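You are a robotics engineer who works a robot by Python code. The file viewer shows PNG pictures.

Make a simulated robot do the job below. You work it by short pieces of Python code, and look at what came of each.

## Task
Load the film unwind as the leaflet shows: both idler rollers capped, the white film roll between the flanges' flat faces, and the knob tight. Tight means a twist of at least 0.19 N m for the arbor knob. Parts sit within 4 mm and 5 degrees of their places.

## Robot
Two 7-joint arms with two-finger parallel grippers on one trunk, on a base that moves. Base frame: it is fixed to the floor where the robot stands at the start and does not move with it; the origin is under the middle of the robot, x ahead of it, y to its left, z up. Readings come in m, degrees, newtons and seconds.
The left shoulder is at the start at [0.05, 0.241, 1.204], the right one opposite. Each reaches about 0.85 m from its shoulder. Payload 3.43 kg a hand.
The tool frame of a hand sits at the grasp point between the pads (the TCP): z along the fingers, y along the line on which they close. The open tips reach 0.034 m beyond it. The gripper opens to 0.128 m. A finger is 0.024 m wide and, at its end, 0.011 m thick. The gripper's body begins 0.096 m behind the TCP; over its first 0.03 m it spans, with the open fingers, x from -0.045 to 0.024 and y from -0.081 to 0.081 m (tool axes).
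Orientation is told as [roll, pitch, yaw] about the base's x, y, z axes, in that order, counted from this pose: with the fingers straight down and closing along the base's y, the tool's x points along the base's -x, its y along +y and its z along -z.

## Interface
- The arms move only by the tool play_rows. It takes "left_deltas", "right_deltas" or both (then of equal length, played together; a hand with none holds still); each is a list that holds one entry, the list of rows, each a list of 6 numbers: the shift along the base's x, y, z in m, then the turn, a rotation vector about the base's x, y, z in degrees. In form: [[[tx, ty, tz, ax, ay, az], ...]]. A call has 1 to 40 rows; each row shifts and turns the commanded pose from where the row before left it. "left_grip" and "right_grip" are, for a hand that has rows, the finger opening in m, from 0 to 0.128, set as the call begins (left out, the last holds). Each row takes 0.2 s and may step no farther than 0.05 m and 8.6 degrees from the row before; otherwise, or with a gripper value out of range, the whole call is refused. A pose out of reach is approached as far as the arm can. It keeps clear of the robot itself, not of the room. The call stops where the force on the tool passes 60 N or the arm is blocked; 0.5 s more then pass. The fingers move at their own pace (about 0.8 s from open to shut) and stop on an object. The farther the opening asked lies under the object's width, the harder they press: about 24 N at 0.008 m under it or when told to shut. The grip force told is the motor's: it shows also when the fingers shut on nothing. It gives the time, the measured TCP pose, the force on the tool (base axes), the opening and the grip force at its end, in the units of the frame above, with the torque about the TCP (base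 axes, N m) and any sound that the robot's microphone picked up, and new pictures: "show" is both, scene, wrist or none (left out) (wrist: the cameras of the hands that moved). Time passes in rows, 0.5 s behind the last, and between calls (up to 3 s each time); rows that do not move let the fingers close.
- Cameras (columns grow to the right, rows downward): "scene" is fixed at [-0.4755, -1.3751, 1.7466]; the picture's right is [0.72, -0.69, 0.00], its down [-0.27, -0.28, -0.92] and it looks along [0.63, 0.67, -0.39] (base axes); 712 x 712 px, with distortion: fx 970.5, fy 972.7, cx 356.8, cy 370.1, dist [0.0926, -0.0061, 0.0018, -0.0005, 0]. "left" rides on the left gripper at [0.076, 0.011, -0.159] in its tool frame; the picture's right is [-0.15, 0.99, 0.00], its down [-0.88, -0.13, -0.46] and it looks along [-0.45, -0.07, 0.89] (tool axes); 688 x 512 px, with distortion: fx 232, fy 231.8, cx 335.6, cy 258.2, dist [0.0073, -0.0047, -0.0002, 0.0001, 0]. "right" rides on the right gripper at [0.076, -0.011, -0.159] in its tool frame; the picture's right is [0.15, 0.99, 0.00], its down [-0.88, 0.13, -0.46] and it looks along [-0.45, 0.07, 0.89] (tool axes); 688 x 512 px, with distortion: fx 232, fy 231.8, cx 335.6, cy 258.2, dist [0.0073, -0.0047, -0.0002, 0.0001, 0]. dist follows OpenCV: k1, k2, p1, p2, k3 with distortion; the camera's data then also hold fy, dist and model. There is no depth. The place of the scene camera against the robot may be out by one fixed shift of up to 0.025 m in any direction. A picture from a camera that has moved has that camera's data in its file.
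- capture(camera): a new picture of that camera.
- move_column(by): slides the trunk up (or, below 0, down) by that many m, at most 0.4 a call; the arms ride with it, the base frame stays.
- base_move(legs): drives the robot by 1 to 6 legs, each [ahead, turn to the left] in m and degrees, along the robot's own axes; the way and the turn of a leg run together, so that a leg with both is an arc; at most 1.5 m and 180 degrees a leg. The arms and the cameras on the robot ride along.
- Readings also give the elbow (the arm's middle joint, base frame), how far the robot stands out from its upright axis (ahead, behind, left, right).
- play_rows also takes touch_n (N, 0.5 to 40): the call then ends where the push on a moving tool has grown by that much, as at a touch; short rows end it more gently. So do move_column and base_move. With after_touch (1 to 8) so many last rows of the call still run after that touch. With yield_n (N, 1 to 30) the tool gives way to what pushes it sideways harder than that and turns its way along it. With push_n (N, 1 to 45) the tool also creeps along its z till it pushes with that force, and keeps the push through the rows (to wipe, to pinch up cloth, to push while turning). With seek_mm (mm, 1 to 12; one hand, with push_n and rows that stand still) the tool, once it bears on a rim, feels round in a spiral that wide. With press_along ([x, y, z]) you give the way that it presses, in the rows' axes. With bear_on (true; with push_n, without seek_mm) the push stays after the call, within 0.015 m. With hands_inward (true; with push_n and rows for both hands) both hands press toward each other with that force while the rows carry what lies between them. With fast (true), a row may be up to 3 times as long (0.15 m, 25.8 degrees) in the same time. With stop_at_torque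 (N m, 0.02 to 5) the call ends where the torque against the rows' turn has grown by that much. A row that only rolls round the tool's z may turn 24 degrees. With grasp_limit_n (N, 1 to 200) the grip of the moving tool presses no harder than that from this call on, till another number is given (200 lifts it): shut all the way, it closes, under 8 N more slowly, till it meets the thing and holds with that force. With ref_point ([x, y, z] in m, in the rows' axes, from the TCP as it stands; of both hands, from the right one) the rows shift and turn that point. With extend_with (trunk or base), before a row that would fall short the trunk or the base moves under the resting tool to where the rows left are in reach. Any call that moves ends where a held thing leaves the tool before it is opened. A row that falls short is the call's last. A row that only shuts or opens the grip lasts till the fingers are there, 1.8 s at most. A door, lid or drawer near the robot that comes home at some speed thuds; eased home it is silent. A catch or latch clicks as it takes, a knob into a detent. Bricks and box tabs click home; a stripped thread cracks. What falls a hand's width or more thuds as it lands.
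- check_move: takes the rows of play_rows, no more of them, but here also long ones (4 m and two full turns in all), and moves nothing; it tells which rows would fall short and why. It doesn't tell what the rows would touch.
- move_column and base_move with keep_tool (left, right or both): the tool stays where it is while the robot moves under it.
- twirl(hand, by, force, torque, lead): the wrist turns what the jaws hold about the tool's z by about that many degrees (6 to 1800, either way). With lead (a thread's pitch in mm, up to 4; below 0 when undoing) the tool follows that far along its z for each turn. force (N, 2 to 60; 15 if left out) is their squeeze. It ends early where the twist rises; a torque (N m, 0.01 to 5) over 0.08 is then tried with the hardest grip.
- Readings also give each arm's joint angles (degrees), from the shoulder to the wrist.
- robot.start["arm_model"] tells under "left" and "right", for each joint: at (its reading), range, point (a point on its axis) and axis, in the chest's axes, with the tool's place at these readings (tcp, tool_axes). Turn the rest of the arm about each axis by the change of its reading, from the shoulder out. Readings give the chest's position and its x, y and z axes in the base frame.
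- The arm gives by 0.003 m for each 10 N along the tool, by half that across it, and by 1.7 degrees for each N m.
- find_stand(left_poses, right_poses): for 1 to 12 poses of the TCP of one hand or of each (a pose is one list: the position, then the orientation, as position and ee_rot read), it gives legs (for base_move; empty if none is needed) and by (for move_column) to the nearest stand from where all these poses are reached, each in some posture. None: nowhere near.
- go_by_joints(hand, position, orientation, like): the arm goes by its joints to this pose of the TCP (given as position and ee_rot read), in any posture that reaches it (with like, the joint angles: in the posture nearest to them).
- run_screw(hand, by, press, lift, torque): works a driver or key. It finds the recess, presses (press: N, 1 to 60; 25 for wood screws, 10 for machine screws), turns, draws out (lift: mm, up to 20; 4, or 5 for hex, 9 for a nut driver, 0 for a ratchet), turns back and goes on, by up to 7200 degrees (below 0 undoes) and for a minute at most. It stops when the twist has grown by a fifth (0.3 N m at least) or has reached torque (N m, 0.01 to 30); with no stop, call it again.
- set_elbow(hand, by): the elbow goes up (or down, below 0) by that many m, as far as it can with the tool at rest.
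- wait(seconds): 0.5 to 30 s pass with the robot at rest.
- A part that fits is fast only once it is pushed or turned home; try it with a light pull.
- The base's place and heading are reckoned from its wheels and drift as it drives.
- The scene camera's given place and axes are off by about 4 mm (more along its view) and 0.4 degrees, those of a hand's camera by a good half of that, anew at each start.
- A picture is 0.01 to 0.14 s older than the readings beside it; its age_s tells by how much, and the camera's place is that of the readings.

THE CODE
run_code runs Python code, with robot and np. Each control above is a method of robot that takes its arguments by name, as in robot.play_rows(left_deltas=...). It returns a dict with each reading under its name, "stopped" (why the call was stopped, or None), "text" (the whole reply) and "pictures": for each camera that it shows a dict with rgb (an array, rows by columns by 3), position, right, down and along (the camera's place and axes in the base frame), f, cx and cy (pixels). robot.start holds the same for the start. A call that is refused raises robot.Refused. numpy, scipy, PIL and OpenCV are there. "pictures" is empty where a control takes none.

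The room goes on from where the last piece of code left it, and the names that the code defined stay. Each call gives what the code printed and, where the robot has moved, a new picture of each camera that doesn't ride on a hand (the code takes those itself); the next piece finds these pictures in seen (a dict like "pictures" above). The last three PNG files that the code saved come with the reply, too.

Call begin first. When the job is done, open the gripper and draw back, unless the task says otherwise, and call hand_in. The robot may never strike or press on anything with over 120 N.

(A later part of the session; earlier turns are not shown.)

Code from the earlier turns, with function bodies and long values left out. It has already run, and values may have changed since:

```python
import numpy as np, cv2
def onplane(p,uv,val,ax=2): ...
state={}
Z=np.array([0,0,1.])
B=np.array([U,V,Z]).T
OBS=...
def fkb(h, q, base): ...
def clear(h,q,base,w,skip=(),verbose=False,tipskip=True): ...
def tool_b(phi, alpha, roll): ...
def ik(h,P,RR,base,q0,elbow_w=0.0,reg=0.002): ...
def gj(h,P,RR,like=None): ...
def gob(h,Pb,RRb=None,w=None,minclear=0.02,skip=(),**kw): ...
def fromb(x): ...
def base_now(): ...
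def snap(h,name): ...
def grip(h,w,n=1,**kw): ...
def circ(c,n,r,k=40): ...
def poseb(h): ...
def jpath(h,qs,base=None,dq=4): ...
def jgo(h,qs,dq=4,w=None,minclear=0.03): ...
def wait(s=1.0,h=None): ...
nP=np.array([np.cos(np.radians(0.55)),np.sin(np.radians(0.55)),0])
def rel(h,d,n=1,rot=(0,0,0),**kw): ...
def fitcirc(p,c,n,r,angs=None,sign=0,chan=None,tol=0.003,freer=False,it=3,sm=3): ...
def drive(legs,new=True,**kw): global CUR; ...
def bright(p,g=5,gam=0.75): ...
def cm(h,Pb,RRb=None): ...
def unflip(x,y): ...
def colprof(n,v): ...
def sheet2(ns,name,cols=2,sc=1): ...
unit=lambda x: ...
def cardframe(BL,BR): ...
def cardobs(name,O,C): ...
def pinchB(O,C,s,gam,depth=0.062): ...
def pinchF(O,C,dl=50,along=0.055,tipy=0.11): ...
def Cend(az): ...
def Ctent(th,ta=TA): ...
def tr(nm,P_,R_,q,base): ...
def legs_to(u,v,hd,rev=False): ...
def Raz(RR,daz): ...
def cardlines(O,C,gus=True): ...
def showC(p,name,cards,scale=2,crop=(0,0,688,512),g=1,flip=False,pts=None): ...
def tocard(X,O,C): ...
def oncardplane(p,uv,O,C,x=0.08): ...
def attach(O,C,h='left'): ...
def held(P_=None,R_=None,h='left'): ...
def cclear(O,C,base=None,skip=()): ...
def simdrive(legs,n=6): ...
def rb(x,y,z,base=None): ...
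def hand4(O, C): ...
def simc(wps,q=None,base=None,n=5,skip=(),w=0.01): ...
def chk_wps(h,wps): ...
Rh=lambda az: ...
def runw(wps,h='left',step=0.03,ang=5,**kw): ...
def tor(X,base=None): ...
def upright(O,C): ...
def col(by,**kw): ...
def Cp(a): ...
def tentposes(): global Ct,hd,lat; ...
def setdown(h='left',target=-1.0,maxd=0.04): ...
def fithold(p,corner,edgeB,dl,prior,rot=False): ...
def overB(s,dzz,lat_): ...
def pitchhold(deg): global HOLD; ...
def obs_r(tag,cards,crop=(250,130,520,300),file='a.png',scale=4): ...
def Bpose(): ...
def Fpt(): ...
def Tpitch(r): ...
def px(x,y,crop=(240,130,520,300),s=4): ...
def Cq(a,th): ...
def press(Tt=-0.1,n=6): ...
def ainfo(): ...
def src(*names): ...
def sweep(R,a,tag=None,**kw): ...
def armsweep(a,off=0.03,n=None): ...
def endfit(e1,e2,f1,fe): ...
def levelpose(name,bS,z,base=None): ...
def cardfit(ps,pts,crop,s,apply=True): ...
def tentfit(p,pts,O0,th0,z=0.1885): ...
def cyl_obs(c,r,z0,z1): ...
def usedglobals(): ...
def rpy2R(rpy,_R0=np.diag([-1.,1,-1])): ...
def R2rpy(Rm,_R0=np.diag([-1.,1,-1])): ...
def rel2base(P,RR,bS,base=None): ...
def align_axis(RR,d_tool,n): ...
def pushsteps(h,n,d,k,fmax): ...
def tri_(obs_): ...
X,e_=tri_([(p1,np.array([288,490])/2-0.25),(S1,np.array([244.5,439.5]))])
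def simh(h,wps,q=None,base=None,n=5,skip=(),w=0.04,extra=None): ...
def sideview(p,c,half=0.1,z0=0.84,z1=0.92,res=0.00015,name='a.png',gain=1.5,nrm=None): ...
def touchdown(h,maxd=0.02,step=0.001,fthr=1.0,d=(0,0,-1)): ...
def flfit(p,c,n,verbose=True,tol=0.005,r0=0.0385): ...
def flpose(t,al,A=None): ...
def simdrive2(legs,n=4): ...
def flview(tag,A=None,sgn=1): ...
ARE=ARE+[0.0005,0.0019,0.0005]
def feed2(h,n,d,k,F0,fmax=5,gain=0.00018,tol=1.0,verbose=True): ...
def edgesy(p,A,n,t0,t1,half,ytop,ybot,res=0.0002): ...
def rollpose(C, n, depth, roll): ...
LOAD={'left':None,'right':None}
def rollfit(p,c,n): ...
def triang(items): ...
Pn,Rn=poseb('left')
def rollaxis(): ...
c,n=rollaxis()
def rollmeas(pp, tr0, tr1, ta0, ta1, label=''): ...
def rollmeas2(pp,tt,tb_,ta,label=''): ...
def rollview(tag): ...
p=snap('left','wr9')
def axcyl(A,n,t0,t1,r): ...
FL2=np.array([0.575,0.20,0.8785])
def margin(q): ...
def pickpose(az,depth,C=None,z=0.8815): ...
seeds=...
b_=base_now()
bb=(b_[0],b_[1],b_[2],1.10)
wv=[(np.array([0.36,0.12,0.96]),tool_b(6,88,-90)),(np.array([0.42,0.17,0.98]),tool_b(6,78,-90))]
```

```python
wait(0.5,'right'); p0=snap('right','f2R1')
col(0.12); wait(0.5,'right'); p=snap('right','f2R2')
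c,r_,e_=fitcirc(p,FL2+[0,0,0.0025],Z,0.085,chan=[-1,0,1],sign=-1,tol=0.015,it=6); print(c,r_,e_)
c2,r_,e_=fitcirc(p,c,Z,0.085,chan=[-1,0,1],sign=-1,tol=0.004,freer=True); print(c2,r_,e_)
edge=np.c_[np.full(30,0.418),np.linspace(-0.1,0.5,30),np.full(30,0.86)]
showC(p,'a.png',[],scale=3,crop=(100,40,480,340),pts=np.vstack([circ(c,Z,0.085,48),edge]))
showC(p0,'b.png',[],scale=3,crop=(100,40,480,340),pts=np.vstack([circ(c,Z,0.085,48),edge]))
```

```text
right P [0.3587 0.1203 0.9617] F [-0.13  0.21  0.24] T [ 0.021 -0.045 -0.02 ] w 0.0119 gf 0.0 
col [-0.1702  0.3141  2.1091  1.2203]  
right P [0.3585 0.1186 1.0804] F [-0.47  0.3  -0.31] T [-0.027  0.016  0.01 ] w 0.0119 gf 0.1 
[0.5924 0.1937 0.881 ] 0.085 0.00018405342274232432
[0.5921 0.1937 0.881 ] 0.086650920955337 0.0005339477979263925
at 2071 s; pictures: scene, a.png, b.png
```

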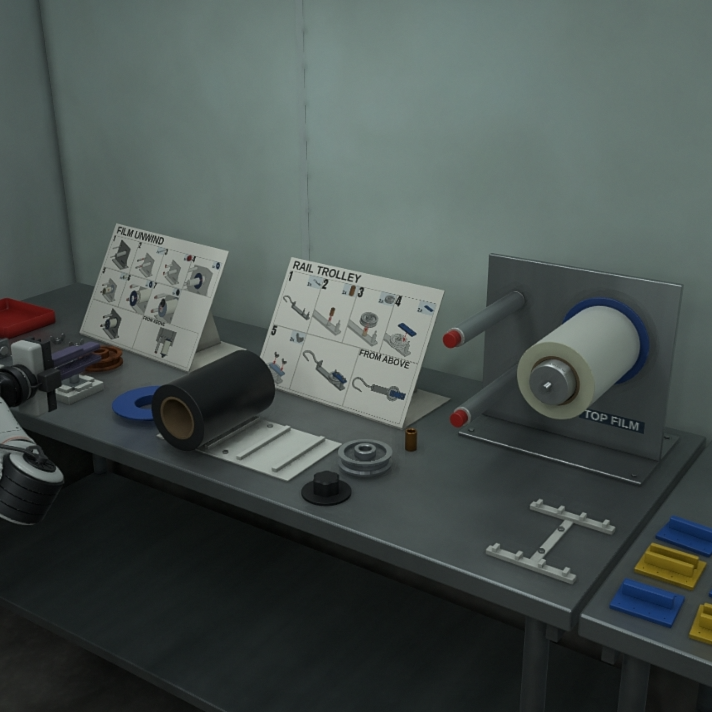

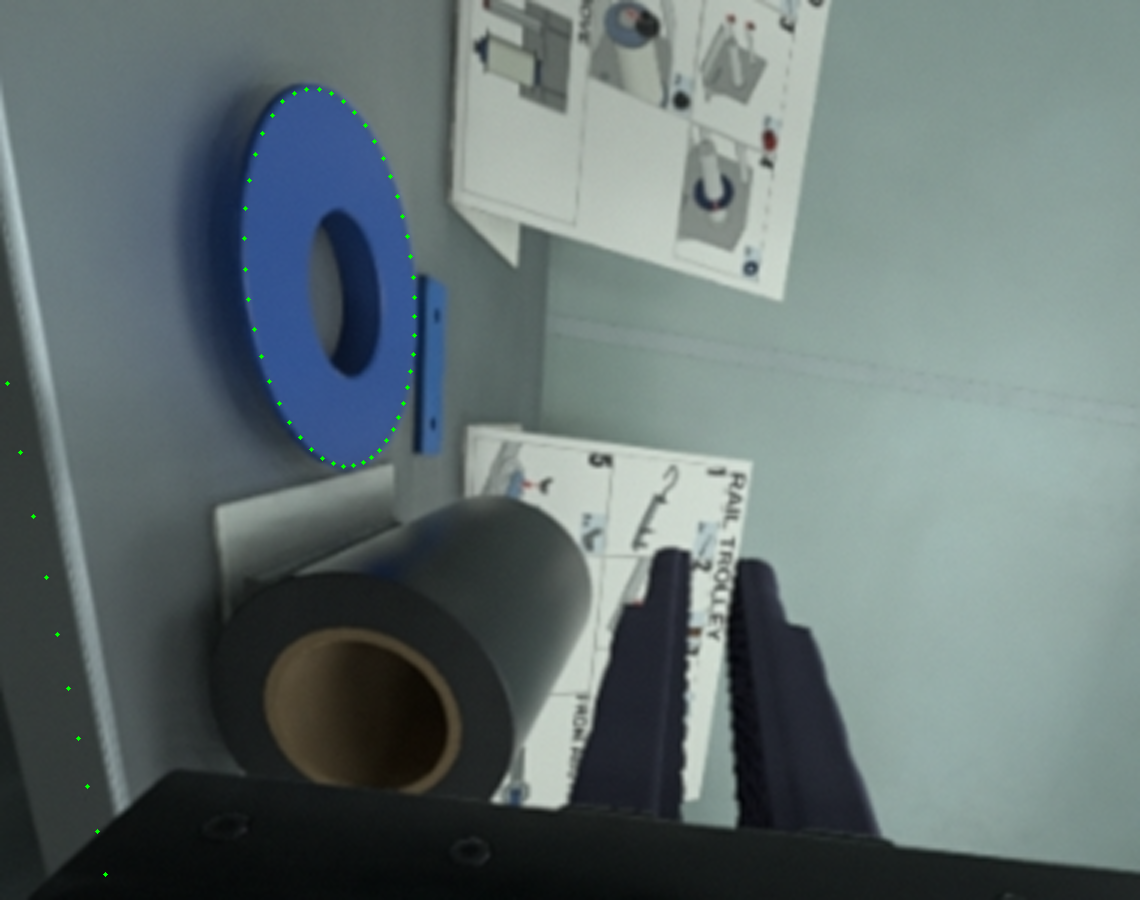

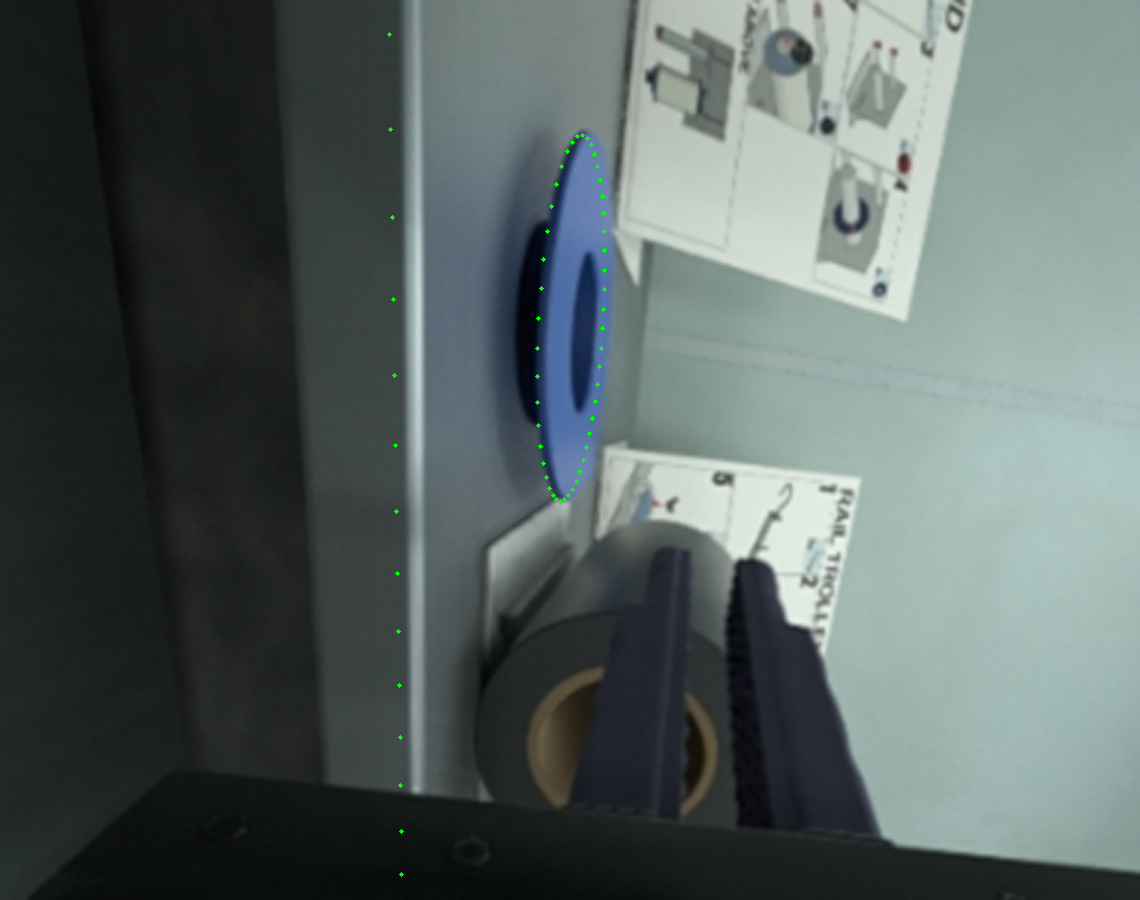

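```python
for z in (0.881,0.883,0.885,0.887):
    o=[]
    for pp in (p,p0):
        cc=np.array(pp['position']); c_=cc+(np.array([0.5921,0.1937,0.881])-np.array(p['position']))*0 
        d=np.array([0.5921,0.1937,0.881])-np.array(p['position']); c_=np.array(p['position'])+d*(z-p['position'][2])/d[2]
        cb,rb_,eb_=fitcirc(pp,c_,Z,0.0388,tol=0.008 if pp is p0 else 0.004,freer=False,it=5,angs=[(60,120),(240,300),(120,240)] if False else None)
        co,ro,eo=fitcirc(pp,c_,Z,0.085,chan=[-1,0,1],sign=-1,tol=0.008,freer=True,it=5)
        o.append((np.round(cb[:2],4),np.round(co[:2],4),round(ro,4)))
    print(z,o)
def edgeu(pp,px,z=0.86): return onplane(pp,px,Z,z) if False else None
```

```text
0.881 [(array([0.5913, 0.1939]), array([0.5921, 0.1937]), np.float64(0.0867)), (array([0.6084, 0.1955]), array([0.604 , 0.1948]), np.float64(0.0894))]
0.883 [(array([0.5871, 0.1939]), array([0.588 , 0.1935]), np.float64(0.0858)), (array([0.6042, 0.1948]), array([0.5974, 0.1946]), np.float64(0.0898))]
0.885 [(array([0.5833, 0.1935]), array([0.5839, 0.1934]), np.float64(0.0849)), (array([0.595 , 0.1946]), array([0.5887, 0.194 ]), np.float64(0.0886))]
0.887 [(array([0.5782, 0.1932]), array([0.5797, 0.1932]), np.float64(0.084)), (array([0.5841, 0.1945]), array([0.579 , 0.1936]), np.float64(0.0862))]
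at 2071 s; pictures: none, as the robot has not moved
```

```python
FL2=np.array([0.582,0.1935,0.8785])
OBS['flL']=cyl_obs(FL2,0.085,0.86,0.884)
col(-0.12)
Pa,Ra=pickpose(5,-0.08,z=0.93); Pb_,_=pickpose(5,-0.012,z=0.888)
wv=[(Pa,Ra),(Pb_,Ra)]
simh('right',wv,w=0.012,skip=('flL',)); chk_wps('right',wv)
runw(wv[:1],h='right',step=0.02)
gob('right',Pb_,Ra,skip=('flL',),step=0.01,quiet=True,touch_n=4)
wait(0.7,'right')
p=snap('right','f2R3')
showC(p,'a.png',[],scale=5,crop=(230,110,450,300),pts=np.vstack([circ(FL2+[0,0,0.0075],Z,0.085,48)]))
P_,R_=poseb('right'); print('tip',P_+R_[:,2]*0.034)
```

```text
col [-0.1708  0.3145  2.1091  1.1004]  
[0.384 0.176 0.932] arm ('black', 0.068, 'tip') load  e 0.0 [ 32.  43. -59. 126. 148.  66. -13.] elb [ 0.03 -0.12  0.9 ]
[0.452 0.182 0.89 ] arm ('table', 0.066, 'body') load  e 0.0 [ 35.  37. -60. 107. 145.  55.  -7.] elb [ 0.05 -0.09  0.89]
every row is in reach
   [ 32.  43. -59. 126. 148.  65. -13.] elb [ 0.0296 -0.118   0.9027] [('flL', 0.085, 'tip'), ('black', 0.091, 'tip')]
plan: worst (0.066, 'table', 'body', 1.0) err 0.0 0.0   [ 35.  36. -59. 107. 145.  55.  -7.] elb [ 0.0508 -0.089   0.893 ] [('table', 0.066, 'body'), ('black', 0.08, 'tip'), ('strap', 0.123, 'tip')]
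   [ 34.  36. -59. 108. 145.  54.  -8.] elb [ 0.0495 -0.0891  0.892 ] [('table', 0.067, 'body'), ('black', 0.08, 'tip'), ('strap', 0.123, 'tip')]
right P [0.4506 0.1825 0.8903] F [ 0.01 -0.1  -0.09] T [ 0.01  -0.002 -0.03 ] w 0.0119 gf 0.0 
tip [0.4844 0.1857 0.8883]
at 2078 s; pictures: scene, a.png
```

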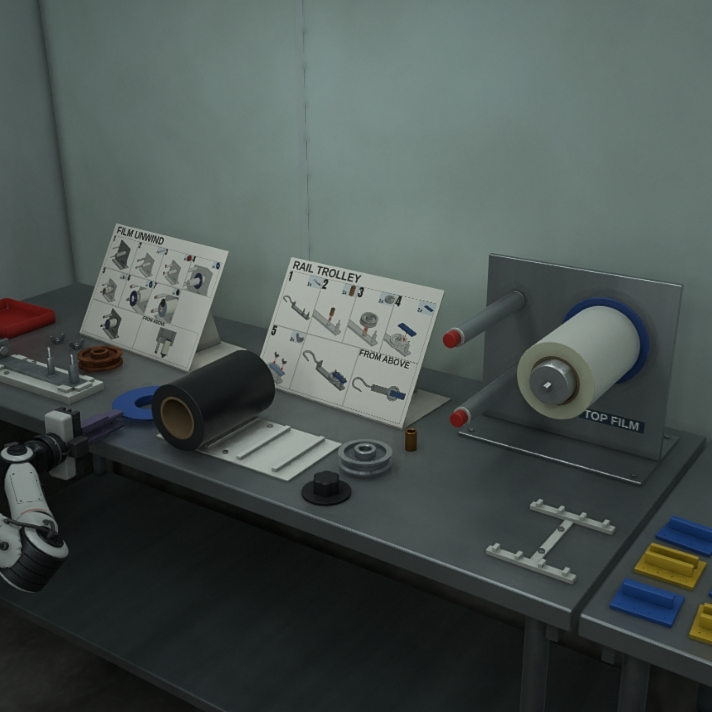

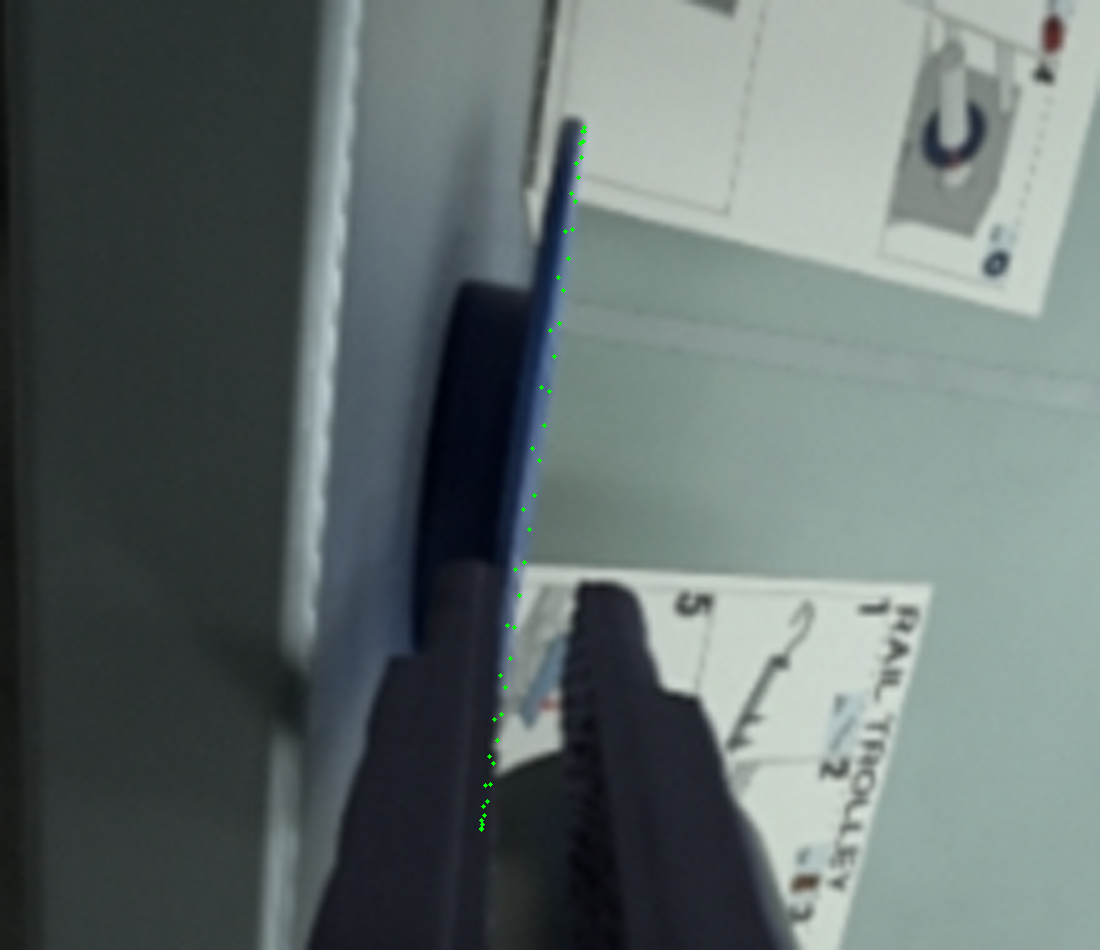

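```python
rel('right',(0.003,0,-0.006),3,touch_n=2); wait(0.7,'right')
p=snap('right','f2R4')
showC(p,'a.png',[],scale=5,crop=(230,110,450,300))
P_,R_=poseb('right'); print('tip',P_+R_[:,2]*0.034)
```

```text
right P [0.4532 0.1813 0.8827] F [-0.6 -0.4  0.1] T [0.01 0.01 0.03] w 0.0119  
right P [0.4533 0.1813 0.8827] F [-0.03  0.1   0.14] T [-0.004 -0.02   0.   ] w 0.0119 gf 0.1 
tip [0.4871 0.1842 0.8808]
at 2080 s; pictures: scene, a.png
```

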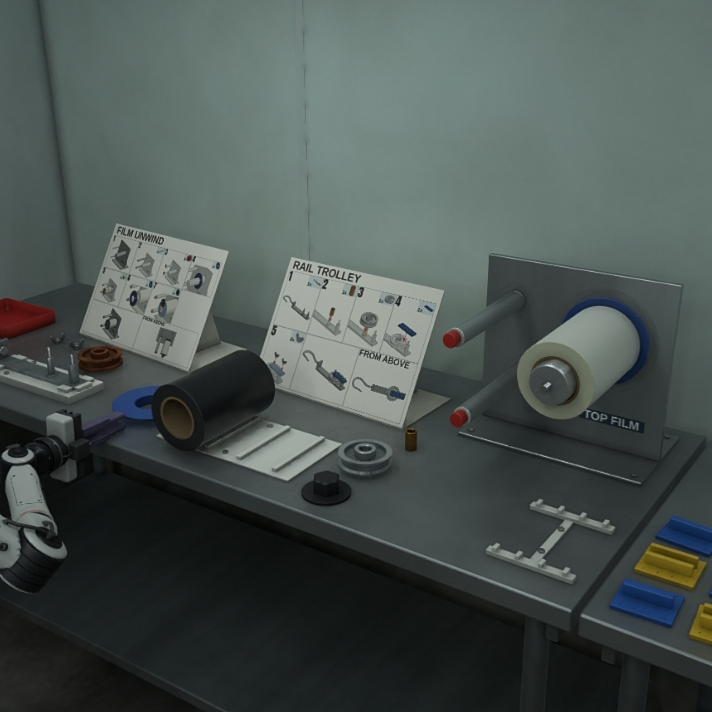

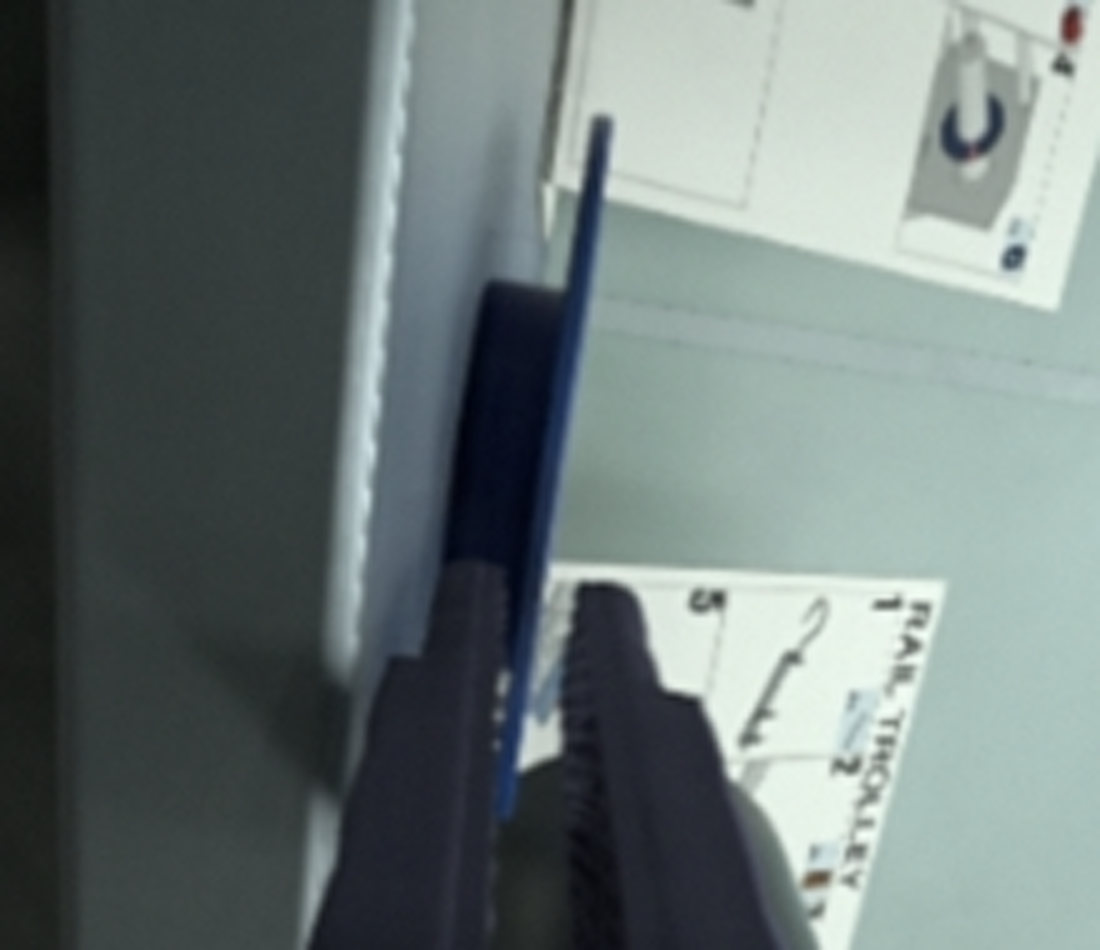

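```python
P_,R_=poseb('right'); tip=P_+R_[:,2]*0.034; d=unit(np.r_[(FL2-tip)[:2],0]); print(d,np.linalg.norm((FL2-tip)[:2])-0.085)
r=rel('right',d*0.040,10,touch_n=1.5); wait(0.7,'right')
p=snap('right','f2R5')
showC(p,'a.png',[],scale=4,crop=(210,60,480,300),pts=circ(FL2+[0,0,0.0075],Z,0.085,48))
P_,R_=poseb('right'); print('tip',P_+R_[:,2]*0.034)
```

```text
[0.9952 0.0974 0.    ] 0.010376996731224788
right P [0.4939 0.1855 0.8855] F [ 0.8 -0.2  0. ] T [-0.03  0.01  0.  ] w 0.0119  
right P [0.4936 0.1855 0.8856] F [ 0.1  -0.34 -0.06] T [-0.024 -0.015 -0.04 ] w 0.0119 gf 0.1 
tip [0.5275 0.1884 0.8837]
at 2083 s; pictures: scene, a.png
```

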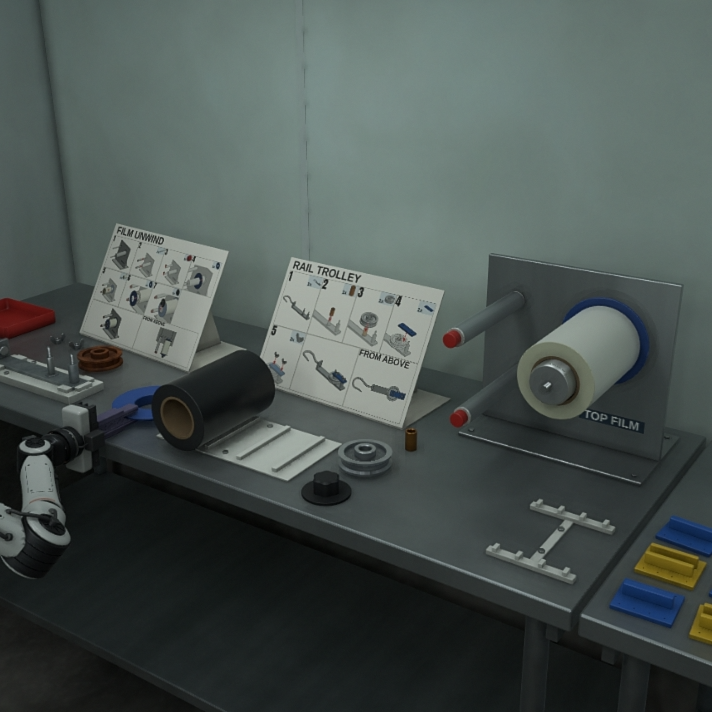

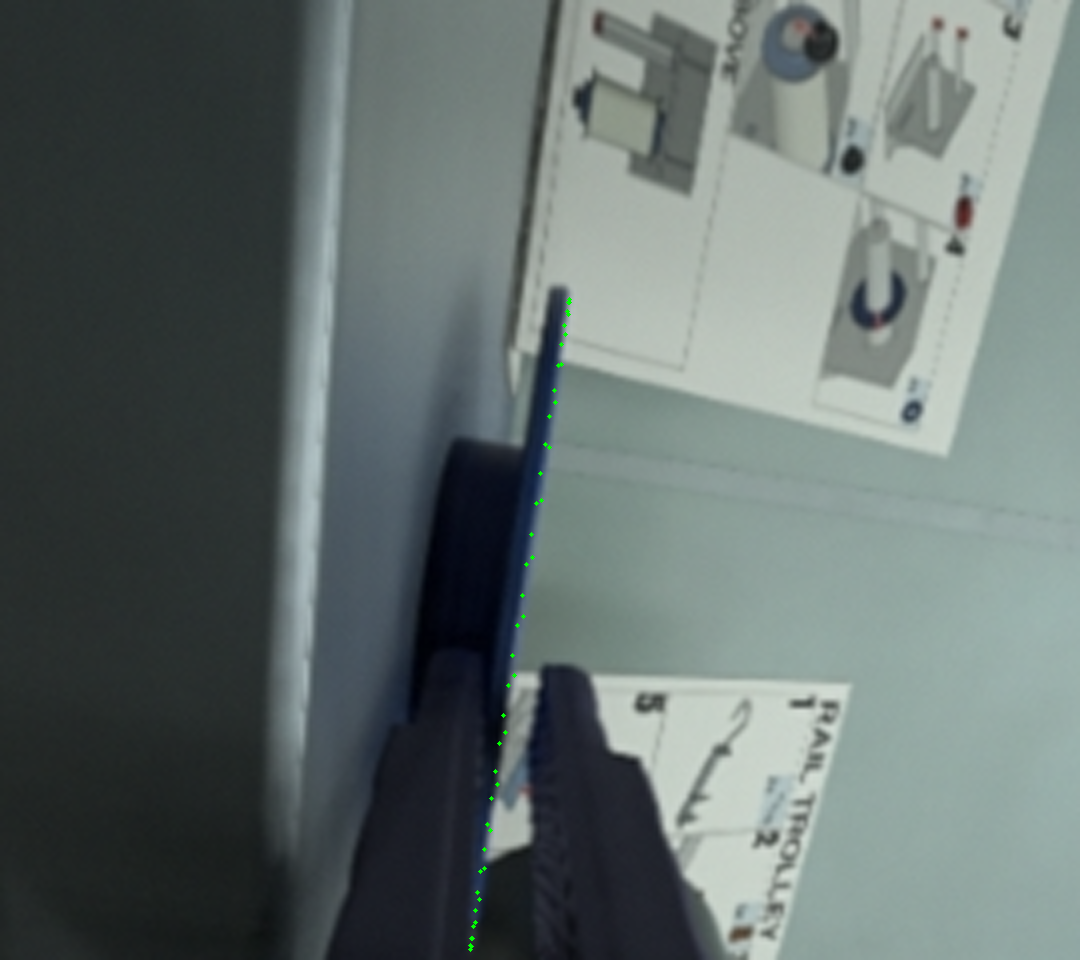

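```python
rel('right',(0,0,-0.0015),1)
grip('right',0.0,3); wait(0.7,'right')
rel('right',(0,0,0.012),4); wait(0.7,'right')
rel('right',(-0.005,0.005,0.04),5); wait(1.0,'right')
p=snap('right','f2R6')
showC(p,'a.png',[],scale=4,crop=(210,60,480,300))
```

```text
right P [0.4949 0.1876 0.8829] F [-0.  -1.   0.5] T [ 0.02 -0.    0.02] w 0.0119  
right p [0.4354, 0.3114, 0.8865] rot [87.9, 0.3, -73.0] F [0.5, 0.3, 2.3] T [0.15, -0.48, 0.0] w 0.005 gf 24.0 J [38.4, 31.7, -58.9, 96.8, 143.3, 49.3, -5.2]
  | right joints allow a turn about the tool's z of: [160.0, -210.0] | stops so far: 2
right P [0.4947 0.1865 0.8865] F [1.28 0.11 2.89] T [ 0.029 -0.528  0.02 ] w 0.005 gf 23.7 
right P [0.4939 0.185  0.894 ] F [-0.5  0.3 -1.8] T [-0.05  0.19  0.02] w 0.005  
right P [0.4939 0.1852 0.8942] F [ 0.02  0.09 -1.9 ] T [0.004 0.163 0.02 ] w 0.005 gf 24.1 
right P [0.4889 0.191  0.9342] F [ 1.4 -0.1 -0.8] T [ 0.    0.11 -0.02] w 0.005  
right P [0.4889 0.1911 0.9339] F [ 0.06 -0.24 -1.64] T [-0.04   0.193 -0.01 ] w 0.005 gf 24.8
at 2090 s; pictures: scene, a.png
```

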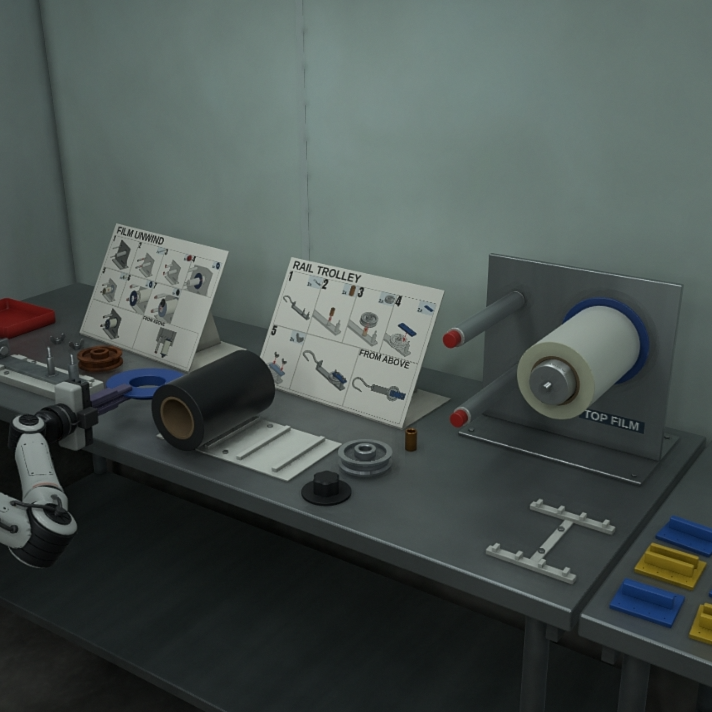

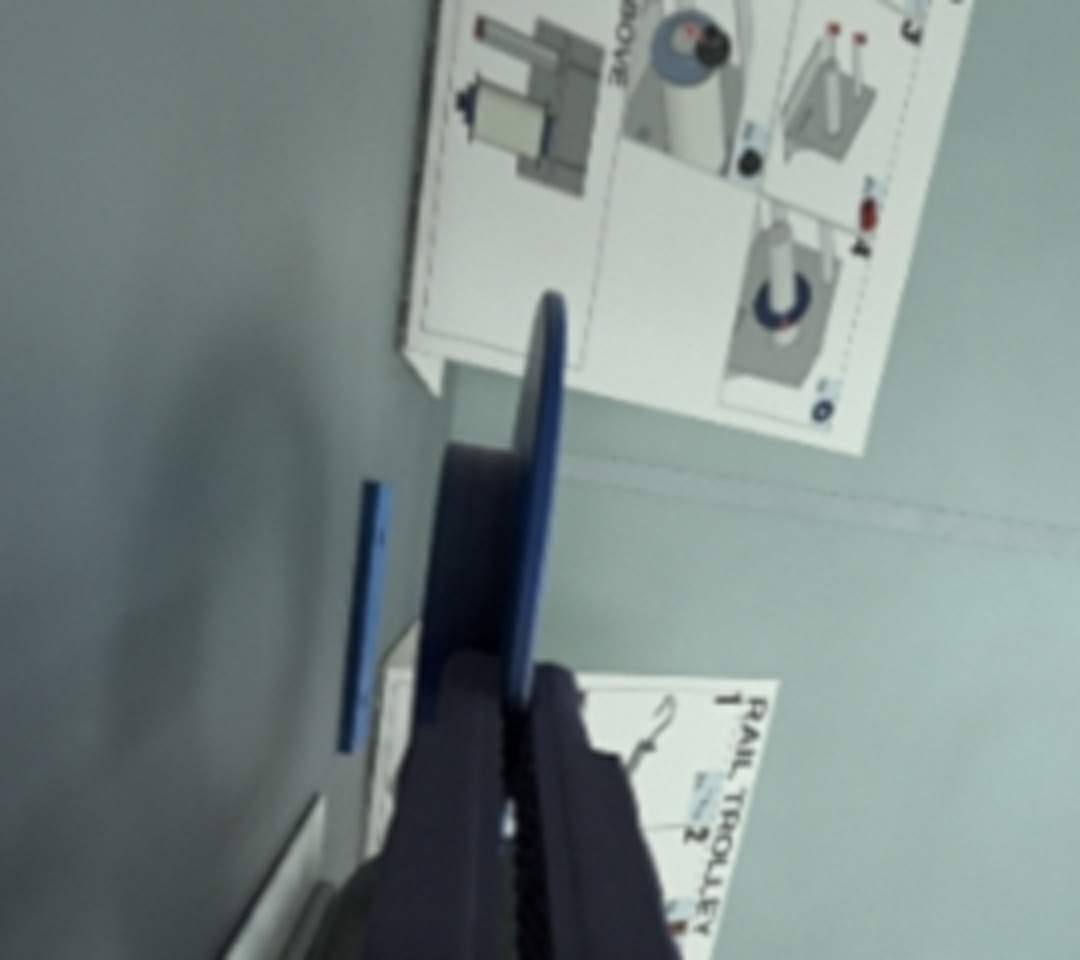

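```python
OBS.pop('flL')
flO=np.array([-0.0006,0.0025,0.0876]); flN=np.array([0,-1.,0])
th=np.radians(np.arange(0,360,15))
FLP=np.vstack([flO+0.085*np.c_[np.cos(th),0*th,np.sin(th)],flO+flN*0.023+0.047*np.c_[np.cos(th),0*th,np.sin(th)]])
LOAD['right']=FLP
col(0.12)
r=drive([[-0.27,0]])
wait(0.5,'right')
Rp=tool_b(0.55,90,-90)
for base in [(0.133,-0.726,44,1.2),(0.1,-0.78,35,1.2),(0.1,-0.85,35,1.2),(0.05,-0.85,30,1.2),(0.1,-0.9,45,1.2),(0.05,-0.8,25,1.2),(0.1,-0.85,25,1.2),(0.05,-0.9,20,1.2)]:
    s=''
    for t in (-0.08,0.015):
        q,e,a=ik('right',*flpose(t,90),base,np.array([77,130,-107,129,13,52,-124.])); s+=' R%s e%.3f m%d'%(np.round(q).astype(int).tolist(),e,margin(q))
    for t in (-0.14,-0.01):
        q,e,a=ik('left',ARE+nP*t,Rp,base,np.array([30,20,-40,110,-30,-60,-40.])); s+=' L%s e%.3f m%d'%(np.round(q).astype(int).tolist(),e,margin(q))
    print(base,s)
```

```text
col [-0.17    0.314   2.1091  1.2212]  
stand 94 [-0.4372  0.3035  2.1508  1.2212] None  [0.69, 0.28, 0.548, 0.469]
right P [0.2214 0.1824 1.0546] F [-0.08 -0.45 -2.06] T [-0.005  0.165  0.01 ] w 0.005 gf 23.8 
(0.133, -0.726, 44, 1.2)  R[77, 128, -106, 129, 13, 49, -124] e0.000 m14 R[79, 114, -102, 110, 14, 54, -118] e0.000 m32 L[23, -9, -78, 120, -36, -62, -46] e0.000 m14 L[34, -21, -70, 91, -32, -49, -41] e0.000 m1
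(0.1, -0.78, 35, 1.2)  R[82, 100, -103, 123, 17, 35, -123] e0.000 m21 R[83, 88, -101, 101, 14, 45, -115] e0.000 m42 L[27, 1, -67, 123, -31, -61, -46] e0.000 m20 L[38, -11, -60, 94, -27, -47, -42] e0.000 m12
(0.1, -0.85, 35, 1.2)  R[81, 88, -101, 123, 29, 24, -133] e0.000 m21 R[83, 79, -100, 101, 19, 36, -118] e0.000 m42 L[29, 12, -60, 127, -21, -56, -45] e0.000 m17 L[41, -1, -56, 97, -18, -43, -43] e0.000 m21
(0.05, -0.85, 30, 1.2)  R[82, 75, -99, 108, 21, 30, -122] e0.000 m35 R[85, 64, -101, 83, 17, 43, -113] e0.000 m46 L[32, 11, -56, 120, -21, -54, -44] e0.000 m23 L[44, -2, -53, 89, -19, -40, -42] e0.000 m20
(0.1, -0.9, 45, 1.2)  R[87, 96, -109, 128, 42, 20, -147] e0.000 m15 R[83, 89, -101, 107, 25, 31, -125] e0.000 m36 L[37, 12, -61, 119, -10, -46, -46] e0.000 m24 L[48, -5, -60, 87, -9, -33, -44] e0.000 m18
(0.05, -0.8, 25, 1.2)  R[84, 74, -101, 105, 16, 37, -117] e0.000 m39 R[86, 61, -102, 79, 15, 50, -111] e0.000 m45 L[29, 6, -58, 122, -30, -61, -44] e0.000 m22 L[41, -4, -53, 92, -26, -46, -40] e0.000 m19
(0.1, -0.85, 25, 1.2)  R[80, 70, -97, 115, 23, 23, -126] e0.000 m28 R[85, 61, -100, 92, 17, 37, -115] e0.000 m46 L[24, 18, -54, 134, -26, -61, -44] e0.000 m9 L[37, 8, -51, 107, -20, -49, -43] e0.000 m30
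(0.05, -0.9, 20, 1.2)  R[83, 50, -98, 96, 20, 27, -119] e0.000 m48 R[85, 39, -101, 68, 17, 43, -111] e0.000 m46 L[26, 27, -45, 130, -18, -54, -41] e0.000 m14 L[41, 15, -45, 101, -14, -43, -41] e0.000 m38
at 2095 s; pictures: scene
```

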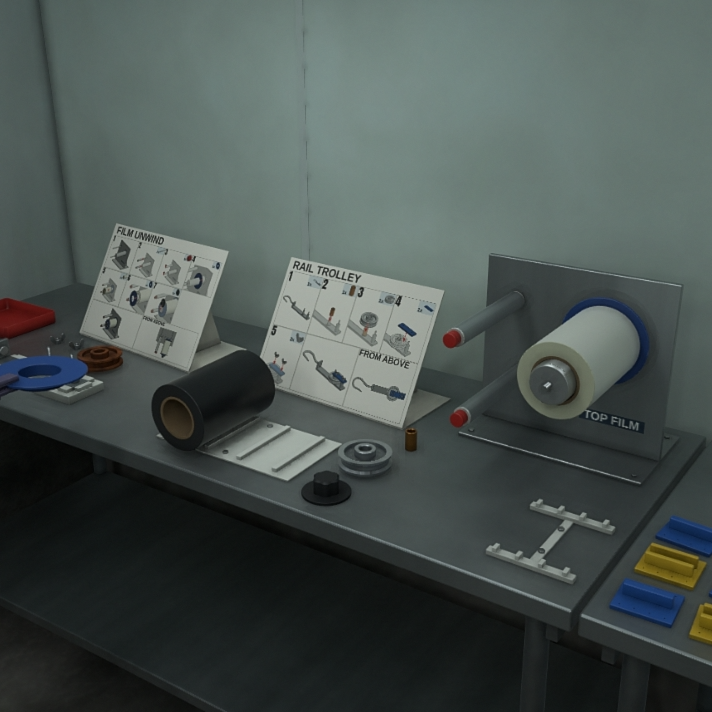

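```python
b_=base_now(); tgt=np.array([-0.20,-0.97]); d=tgt-np.array(b_[:2]); a=np.degrees(np.arctan2(d[1],d[0])); print(a)
legs=[[0,float(a-b_[2])]]; simdrive2(legs,4)
r=drive(legs)
b_=base_now(); qT=np.array([74,98,-92,115,13,41,-115.]); P_,R_=fkb('right',qT,b_)[:2]; print(P_,poseb('right')[0],poseb('left')[0],P_+R_@flO)
print(clear('right',qT,b_,0.005))
```

```text
-79.42354470687116
[ -0.44   0.3  -18.24]  | l lwall 0.28 elbow | r black 0.27 tip load black 0.160
[ -0.44   0.3  -38.64]  | l strap 0.33 tip | r knob 0.48 tip load table 0.340
[ -0.44   0.3  -59.03]  | l black 0.37 tip | r cut 0.51 elbow load table 0.547
[ -0.44   0.3  -79.42]  | l strap 0.36 elbow | r cut 0.54 elbow load cut 0.500
stand 95 [ -0.4374   0.3036 -80.1283   1.2201] None  [0.69, 0.28, 0.547, 0.469]
[-0.6444 -0.176   1.131 ] [-0.4698 -0.3664  1.0557] [-0.0884 -0.0926  1.074 ] [-0.5653 -0.2138  1.1285]
{'wall': (np.float64(1.7675837073890093), np.str_('tip')), 'table': (np.float64(1.0), np.str_('tip')), 'plate': (np.float64(1.5613665433259232), np.str_('tip')), 'standbase': (np.float64(1.486965641850716), np.str_('tip')), 'standgus': (np.float64(1.587022940645124), np.str_('tip')), 'pinU': (np.float64(1.3109559250504992), np.str_('tip')), 'pinL': (np.float64(1.3240491604774074), np.str_('tip')), 'arbor': (np.float64(1.3481072447902556), np.str_('tip')), 'black': (np.float64(1.0653103510287438), np.str_('tip')), 'bush': (np.float64(1.3658188306218348), np.str_('tip')), 'pulley': (np.float64(1.212977816690434), np.str_('tip')), 'knob': (np.float64(1.0960389121578111), np.str_('tip')), 'shelf': (np.float64(1.3740495344774308), np.str_('tip')), 'floor': (np.float64(1.0835531570181327), np.str_('wrist')), 'cut': (np.float64(0.45507829642862807), np.str_('body')), 'lwall': (np.float64(0.837017544646042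), np.str_('upper')), 'tray': (np.float64(1.4201000695927448), np.str_('upper')), 'strap': (np.float64(1.0916494209211824), np.str_('upper')), 'leg': (np.float64(0.948), np.str_('elbow')), 'RB': (np.float64(1.4308615839175254), np.str_('tip')), 'RF': (np.float64(1.4324225105043726), np.str_('tip')), 'FB': (np.float64(1.4272877517495468), np.str_('upper')), 'FF': (np.float64(1.4287574273852033), np.str_('upper')), 'flI': (np.float64(1.5697852648989044), np.str_('tip')), 'roll': (np.float64(1.3644278362338145), np.str_('tip'))}
at 2099 s; pictures: scene
```

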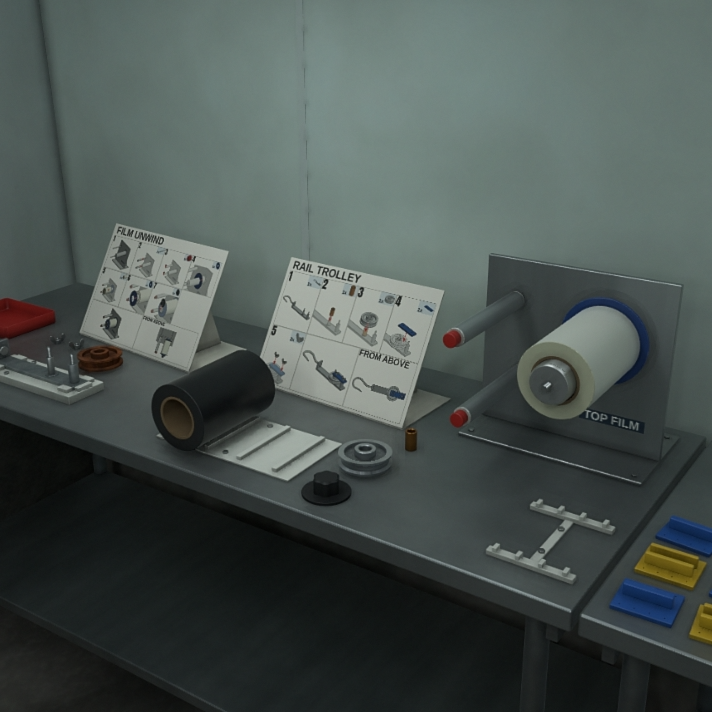

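```python
r=gj('right',fromb(P_),B@R_,like=qT)
wait(1,'right')
p=snap('right','f2R7'); Pn,Rn=poseb('right')
showC(p,'a.png',[],scale=3,crop=(190,40,520,330),pts=Pn+FLP@Rn.T)
```

```text
Traceback (most recent call last):
  File "code417", line 1, in <module>
    r=gj('right',fromb(P_),B@R_,like=qT)
  File "code24", line 8, in gj
    r=robot.go_by_joints(**a); upd(r); rep(r,h); return r
Refused: it found no way there; nothing moved
at 2099 s; pictures: scene
```

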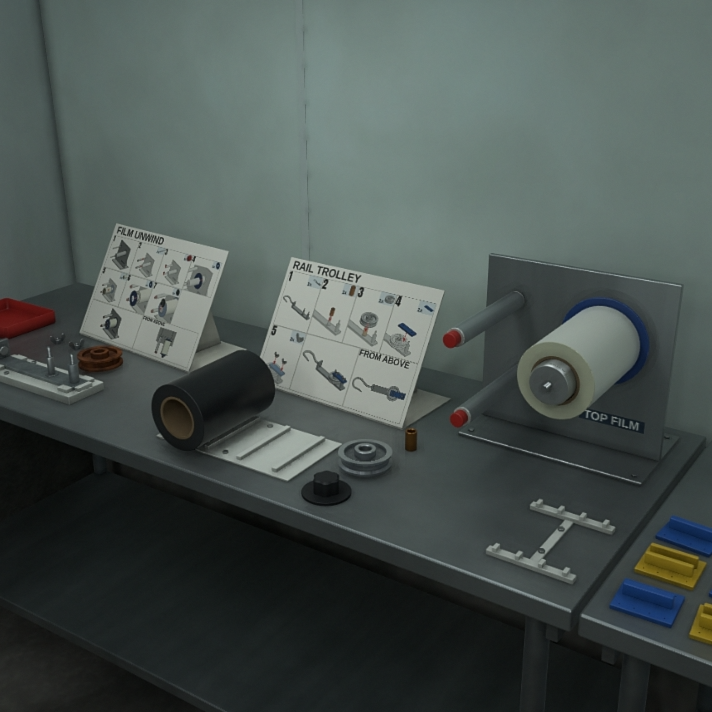

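```python
q0=np.array(state['right_joint angles']); print(q0)
qs=[np.array([45,50,-70,100,115,50,-40.]),np.array([60,75,-85,108,65,50,-80.]),qT]
b0=(0,0,0,b_[3])
for q in jpath('right',[q0]+qs,dq=12):
    P1,R1,pts,_=fkb('right',q,b0); print(np.round(q),np.round(P1,2),'z',np.round(R1[:,2],2),'x',np.round(R1[:,0],2),'fl',np.round(P1+R1@flO,2),'elb',np.round(pts[3],2))
```

```text
[ 43.5  33.7 -58.8 103.9 154.5  54.9 -13.3]
[ 44.  38. -62. 103. 145.  54. -20.] [ 0.66 -0.18  1.06] z [1.   0.02 0.05] x [-0.    0.96 -0.29] fl [ 0.74 -0.18  1.07] elb [ 0.23 -0.42  1.04]
[ 44.  42. -64. 102. 135.  52. -27.] [ 0.65 -0.2   1.07] z [0.99 0.02 0.15] x [ 0.07  0.82 -0.56] fl [ 0.74 -0.2   1.09] elb [ 0.23 -0.43  1.05]
[ 45.  46. -67. 101. 125.  51. -33.] [ 0.65 -0.22  1.08] z [0.97 0.05 0.24] x [ 0.17  0.61 -0.77] fl [ 0.73 -0.22  1.1 ] elb [ 0.22 -0.45  1.06]
[ 45.  50. -70. 100. 115.  50. -40.] [ 0.64 -0.24  1.08] z [0.94 0.1  0.31] x [ 0.26  0.34 -0.9 ] fl [ 0.72 -0.23  1.11] elb [ 0.21 -0.47  1.07]
[ 48.  55. -73. 102. 105.  50. -48.] [ 0.62 -0.24  1.12] z [0.89 0.19 0.41] x [ 0.41  0.04 -0.91] fl [ 0.7  -0.22  1.15] elb [ 0.2  -0.48  1.09]
[ 51.  60. -76. 103.  95.  50. -56.] [ 0.6  -0.25  1.14] z [0.83 0.29 0.48] x [ 0.55 -0.24 -0.8 ] fl [ 0.67 -0.22  1.19] elb [ 0.19 -0.5   1.12]
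[ 54.  65. -79. 105.  85.  50. -64.] [ 0.58 -0.25  1.16] z [0.76 0.4  0.52] x [ 0.65 -0.48 -0.59] fl [ 0.64 -0.21  1.21] elb [ 0.17 -0.51  1.14]
[ 57.  70. -82. 106.  75.  50. -72.] [ 0.55 -0.25  1.17] z [0.69 0.5  0.52] x [ 0.7  -0.64 -0.31] fl [ 0.61 -0.2   1.22] elb [ 0.16 -0.53  1.15]
[ 60.  75. -85. 108.  65.  50. -80.] [ 0.52 -0.25  1.18] z [0.63 0.61 0.49] x [ 0.69 -0.72  0.01] fl [ 0.58 -0.19  1.22] elb [ 0.14 -0.54  1.17]
[ 63.  80. -86. 109.  55.  48. -87.] [ 0.5  -0.25  1.18] z [0.58 0.7  0.42] x [ 0.63 -0.71  0.32] fl [ 0.55 -0.18  1.21] elb [ 0.12 -0.54  1.19]
[ 66.  84. -88. 111.  44.  46. -94.] [ 0.48 -0.25  1.17] z [0.55 0.77 0.33] x [ 0.51 -0.62  0.6 ] fl [ 0.53 -0.18  1.2 ] elb [ 0.1  -0.55  1.2 ]
[  68.   89.  -89.  112.   34.   45. -101.] [ 0.47 -0.26  1.16] z [0.53 0.82 0.22] x [ 0.36 -0.45  0.82] fl [ 0.51 -0.19  1.18] elb [ 0.07 -0.55  1.21]
[  71.   93.  -91.  114.   23.   43. -108.] [ 0.45 -0.27  1.15] z [0.54 0.84 0.1 ] x [ 0.19 -0.23  0.95] fl [ 0.5  -0.2   1.15] elb [ 0.05 -0.55  1.22]
[  74.   98.  -92.  115.   13.   41. -115.] [ 0.44 -0.29  1.13] z [ 0.56  0.83 -0.02] x [0.01 0.02 1.  ] fl [ 0.49 -0.21  1.13] elb [ 0.03 -0.55  1.23]
at 2099 s; pictures: none, as the robot has not moved
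```

```python
jgo('right',qs,dq=3)
wait(1,'right')
p=snap('right','f2R7'); Pn,Rn=poseb('right')
showC(p,'a.png',[],scale=3,crop=(190,40,520,330),pts=Pn+FLP@Rn.T)
```

```text
jplan 49 (0.398, 'cut', 'cam', array([ 56.,  69., -81., 106.,  77.,  50., -71.]))
   [  56.   98.  -76.  115.   17.   42. -118.] elb [-0.9739  0.1785  1.2355] [('cut', 0.455, 'body'), ('lwall', 0.837, 'upper'), ('leg', 0.948, 'elbow')]
right P [-0.645  -0.1752  1.1312] F [ 0.13 -0.1  -2.03] T [0.036 0.166 0.01 ] w 0.005 gf 24.2
at 2111 s; pictures: scene, a.png
```

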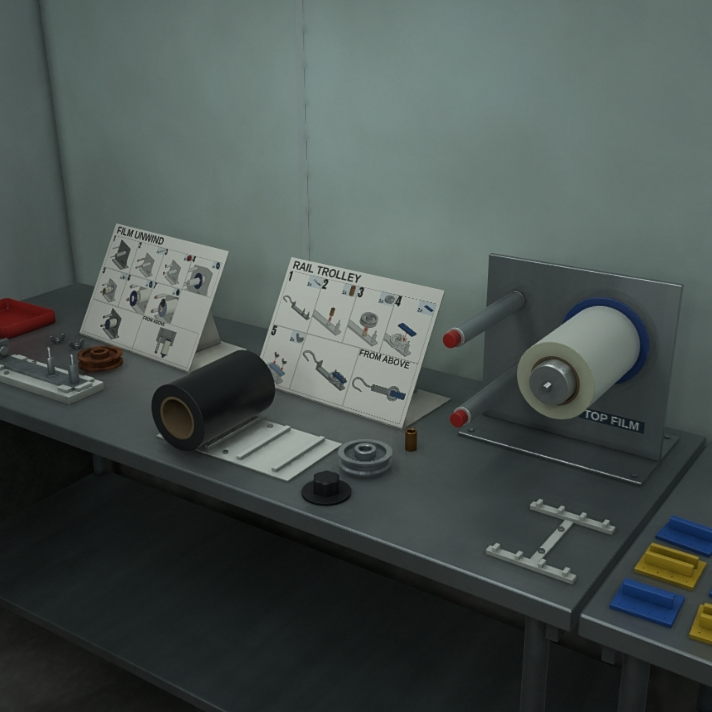

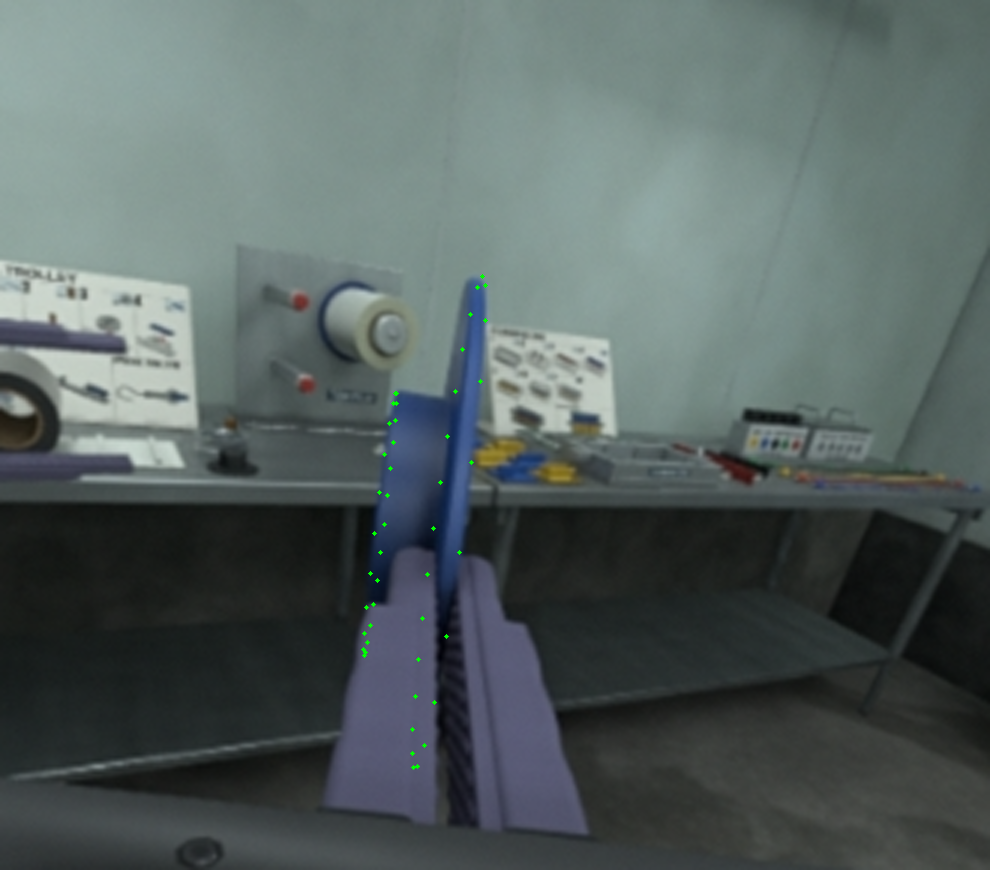

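```python
b_=base_now(); legs=legs_to(-0.20,-0.97,22); print(legs); simdrive2(legs+[[0.27,0]],4)
```

```text
[[0, 0.6654232945346621], [1.295853821925596, 0], [0, 101.47563244728258]]
[ -0.44   0.3  -79.97]  | l strap 0.35 elbow | r cut 0.46 body load cut 0.546
[ -0.44   0.3  -79.81]  | l strap 0.35 elbow | r cut 0.45 body load cut 0.547
[ -0.44   0.3  -79.64]  | l strap 0.36 elbow | r cut 0.45 body load cut 0.547
[ -0.44   0.3  -79.48]  | l strap 0.36 elbow | r cut 0.45 body load cut 0.548
[ -0.38  -0.01 -79.48]  | l black 0.29 elbow | r cut 0.29 wrist load cut 0.466
[ -0.32  -0.33 -79.48]  | l table 0.26 elbow | r cut 0.29 fore load cut 0.519
[ -0.26  -0.65 -79.48]  | l table 0.22 elbow | r cut 0.31 elbow load cut 0.575
[ -0.2   -0.97 -79.48]  | l table 0.17 elbow | r cut 0.35 elbow load cut 0.631
[ -0.2   -0.97 -54.11]  | l table 0.21 body | r cut 0.42 elbow load table 0.489
[ -0.2   -0.97 -28.74]  | l table 0.21 body | r table 0.50 body load table 0.319
[-0.2  -0.97 -3.37]  | l table 0.29 body | r table 0.32 body load table 0.229
[-0.2  -0.97 22.  ]  | l knob 0.39 tip | r table 0.25 box load table 0.204
[-0.14 -0.94 22.  ]  | l knob 0.33 tip | r table 0.23 box load table 0.186
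[-0.07 -0.92 22.  ]  | l knob 0.27 tip | r table 0.23 wrist load table 0.185
[-0.01 -0.89 22.  ]  | l knob 0.22 tip | r table 0.22 wrist load arbor 0.182
[ 0.05 -0.87 22.  ]  | l knob 0.17 tip | r table 0.22 wrist load roll 0.118
at 2111 s; pictures: none, as the robot has not moved
```

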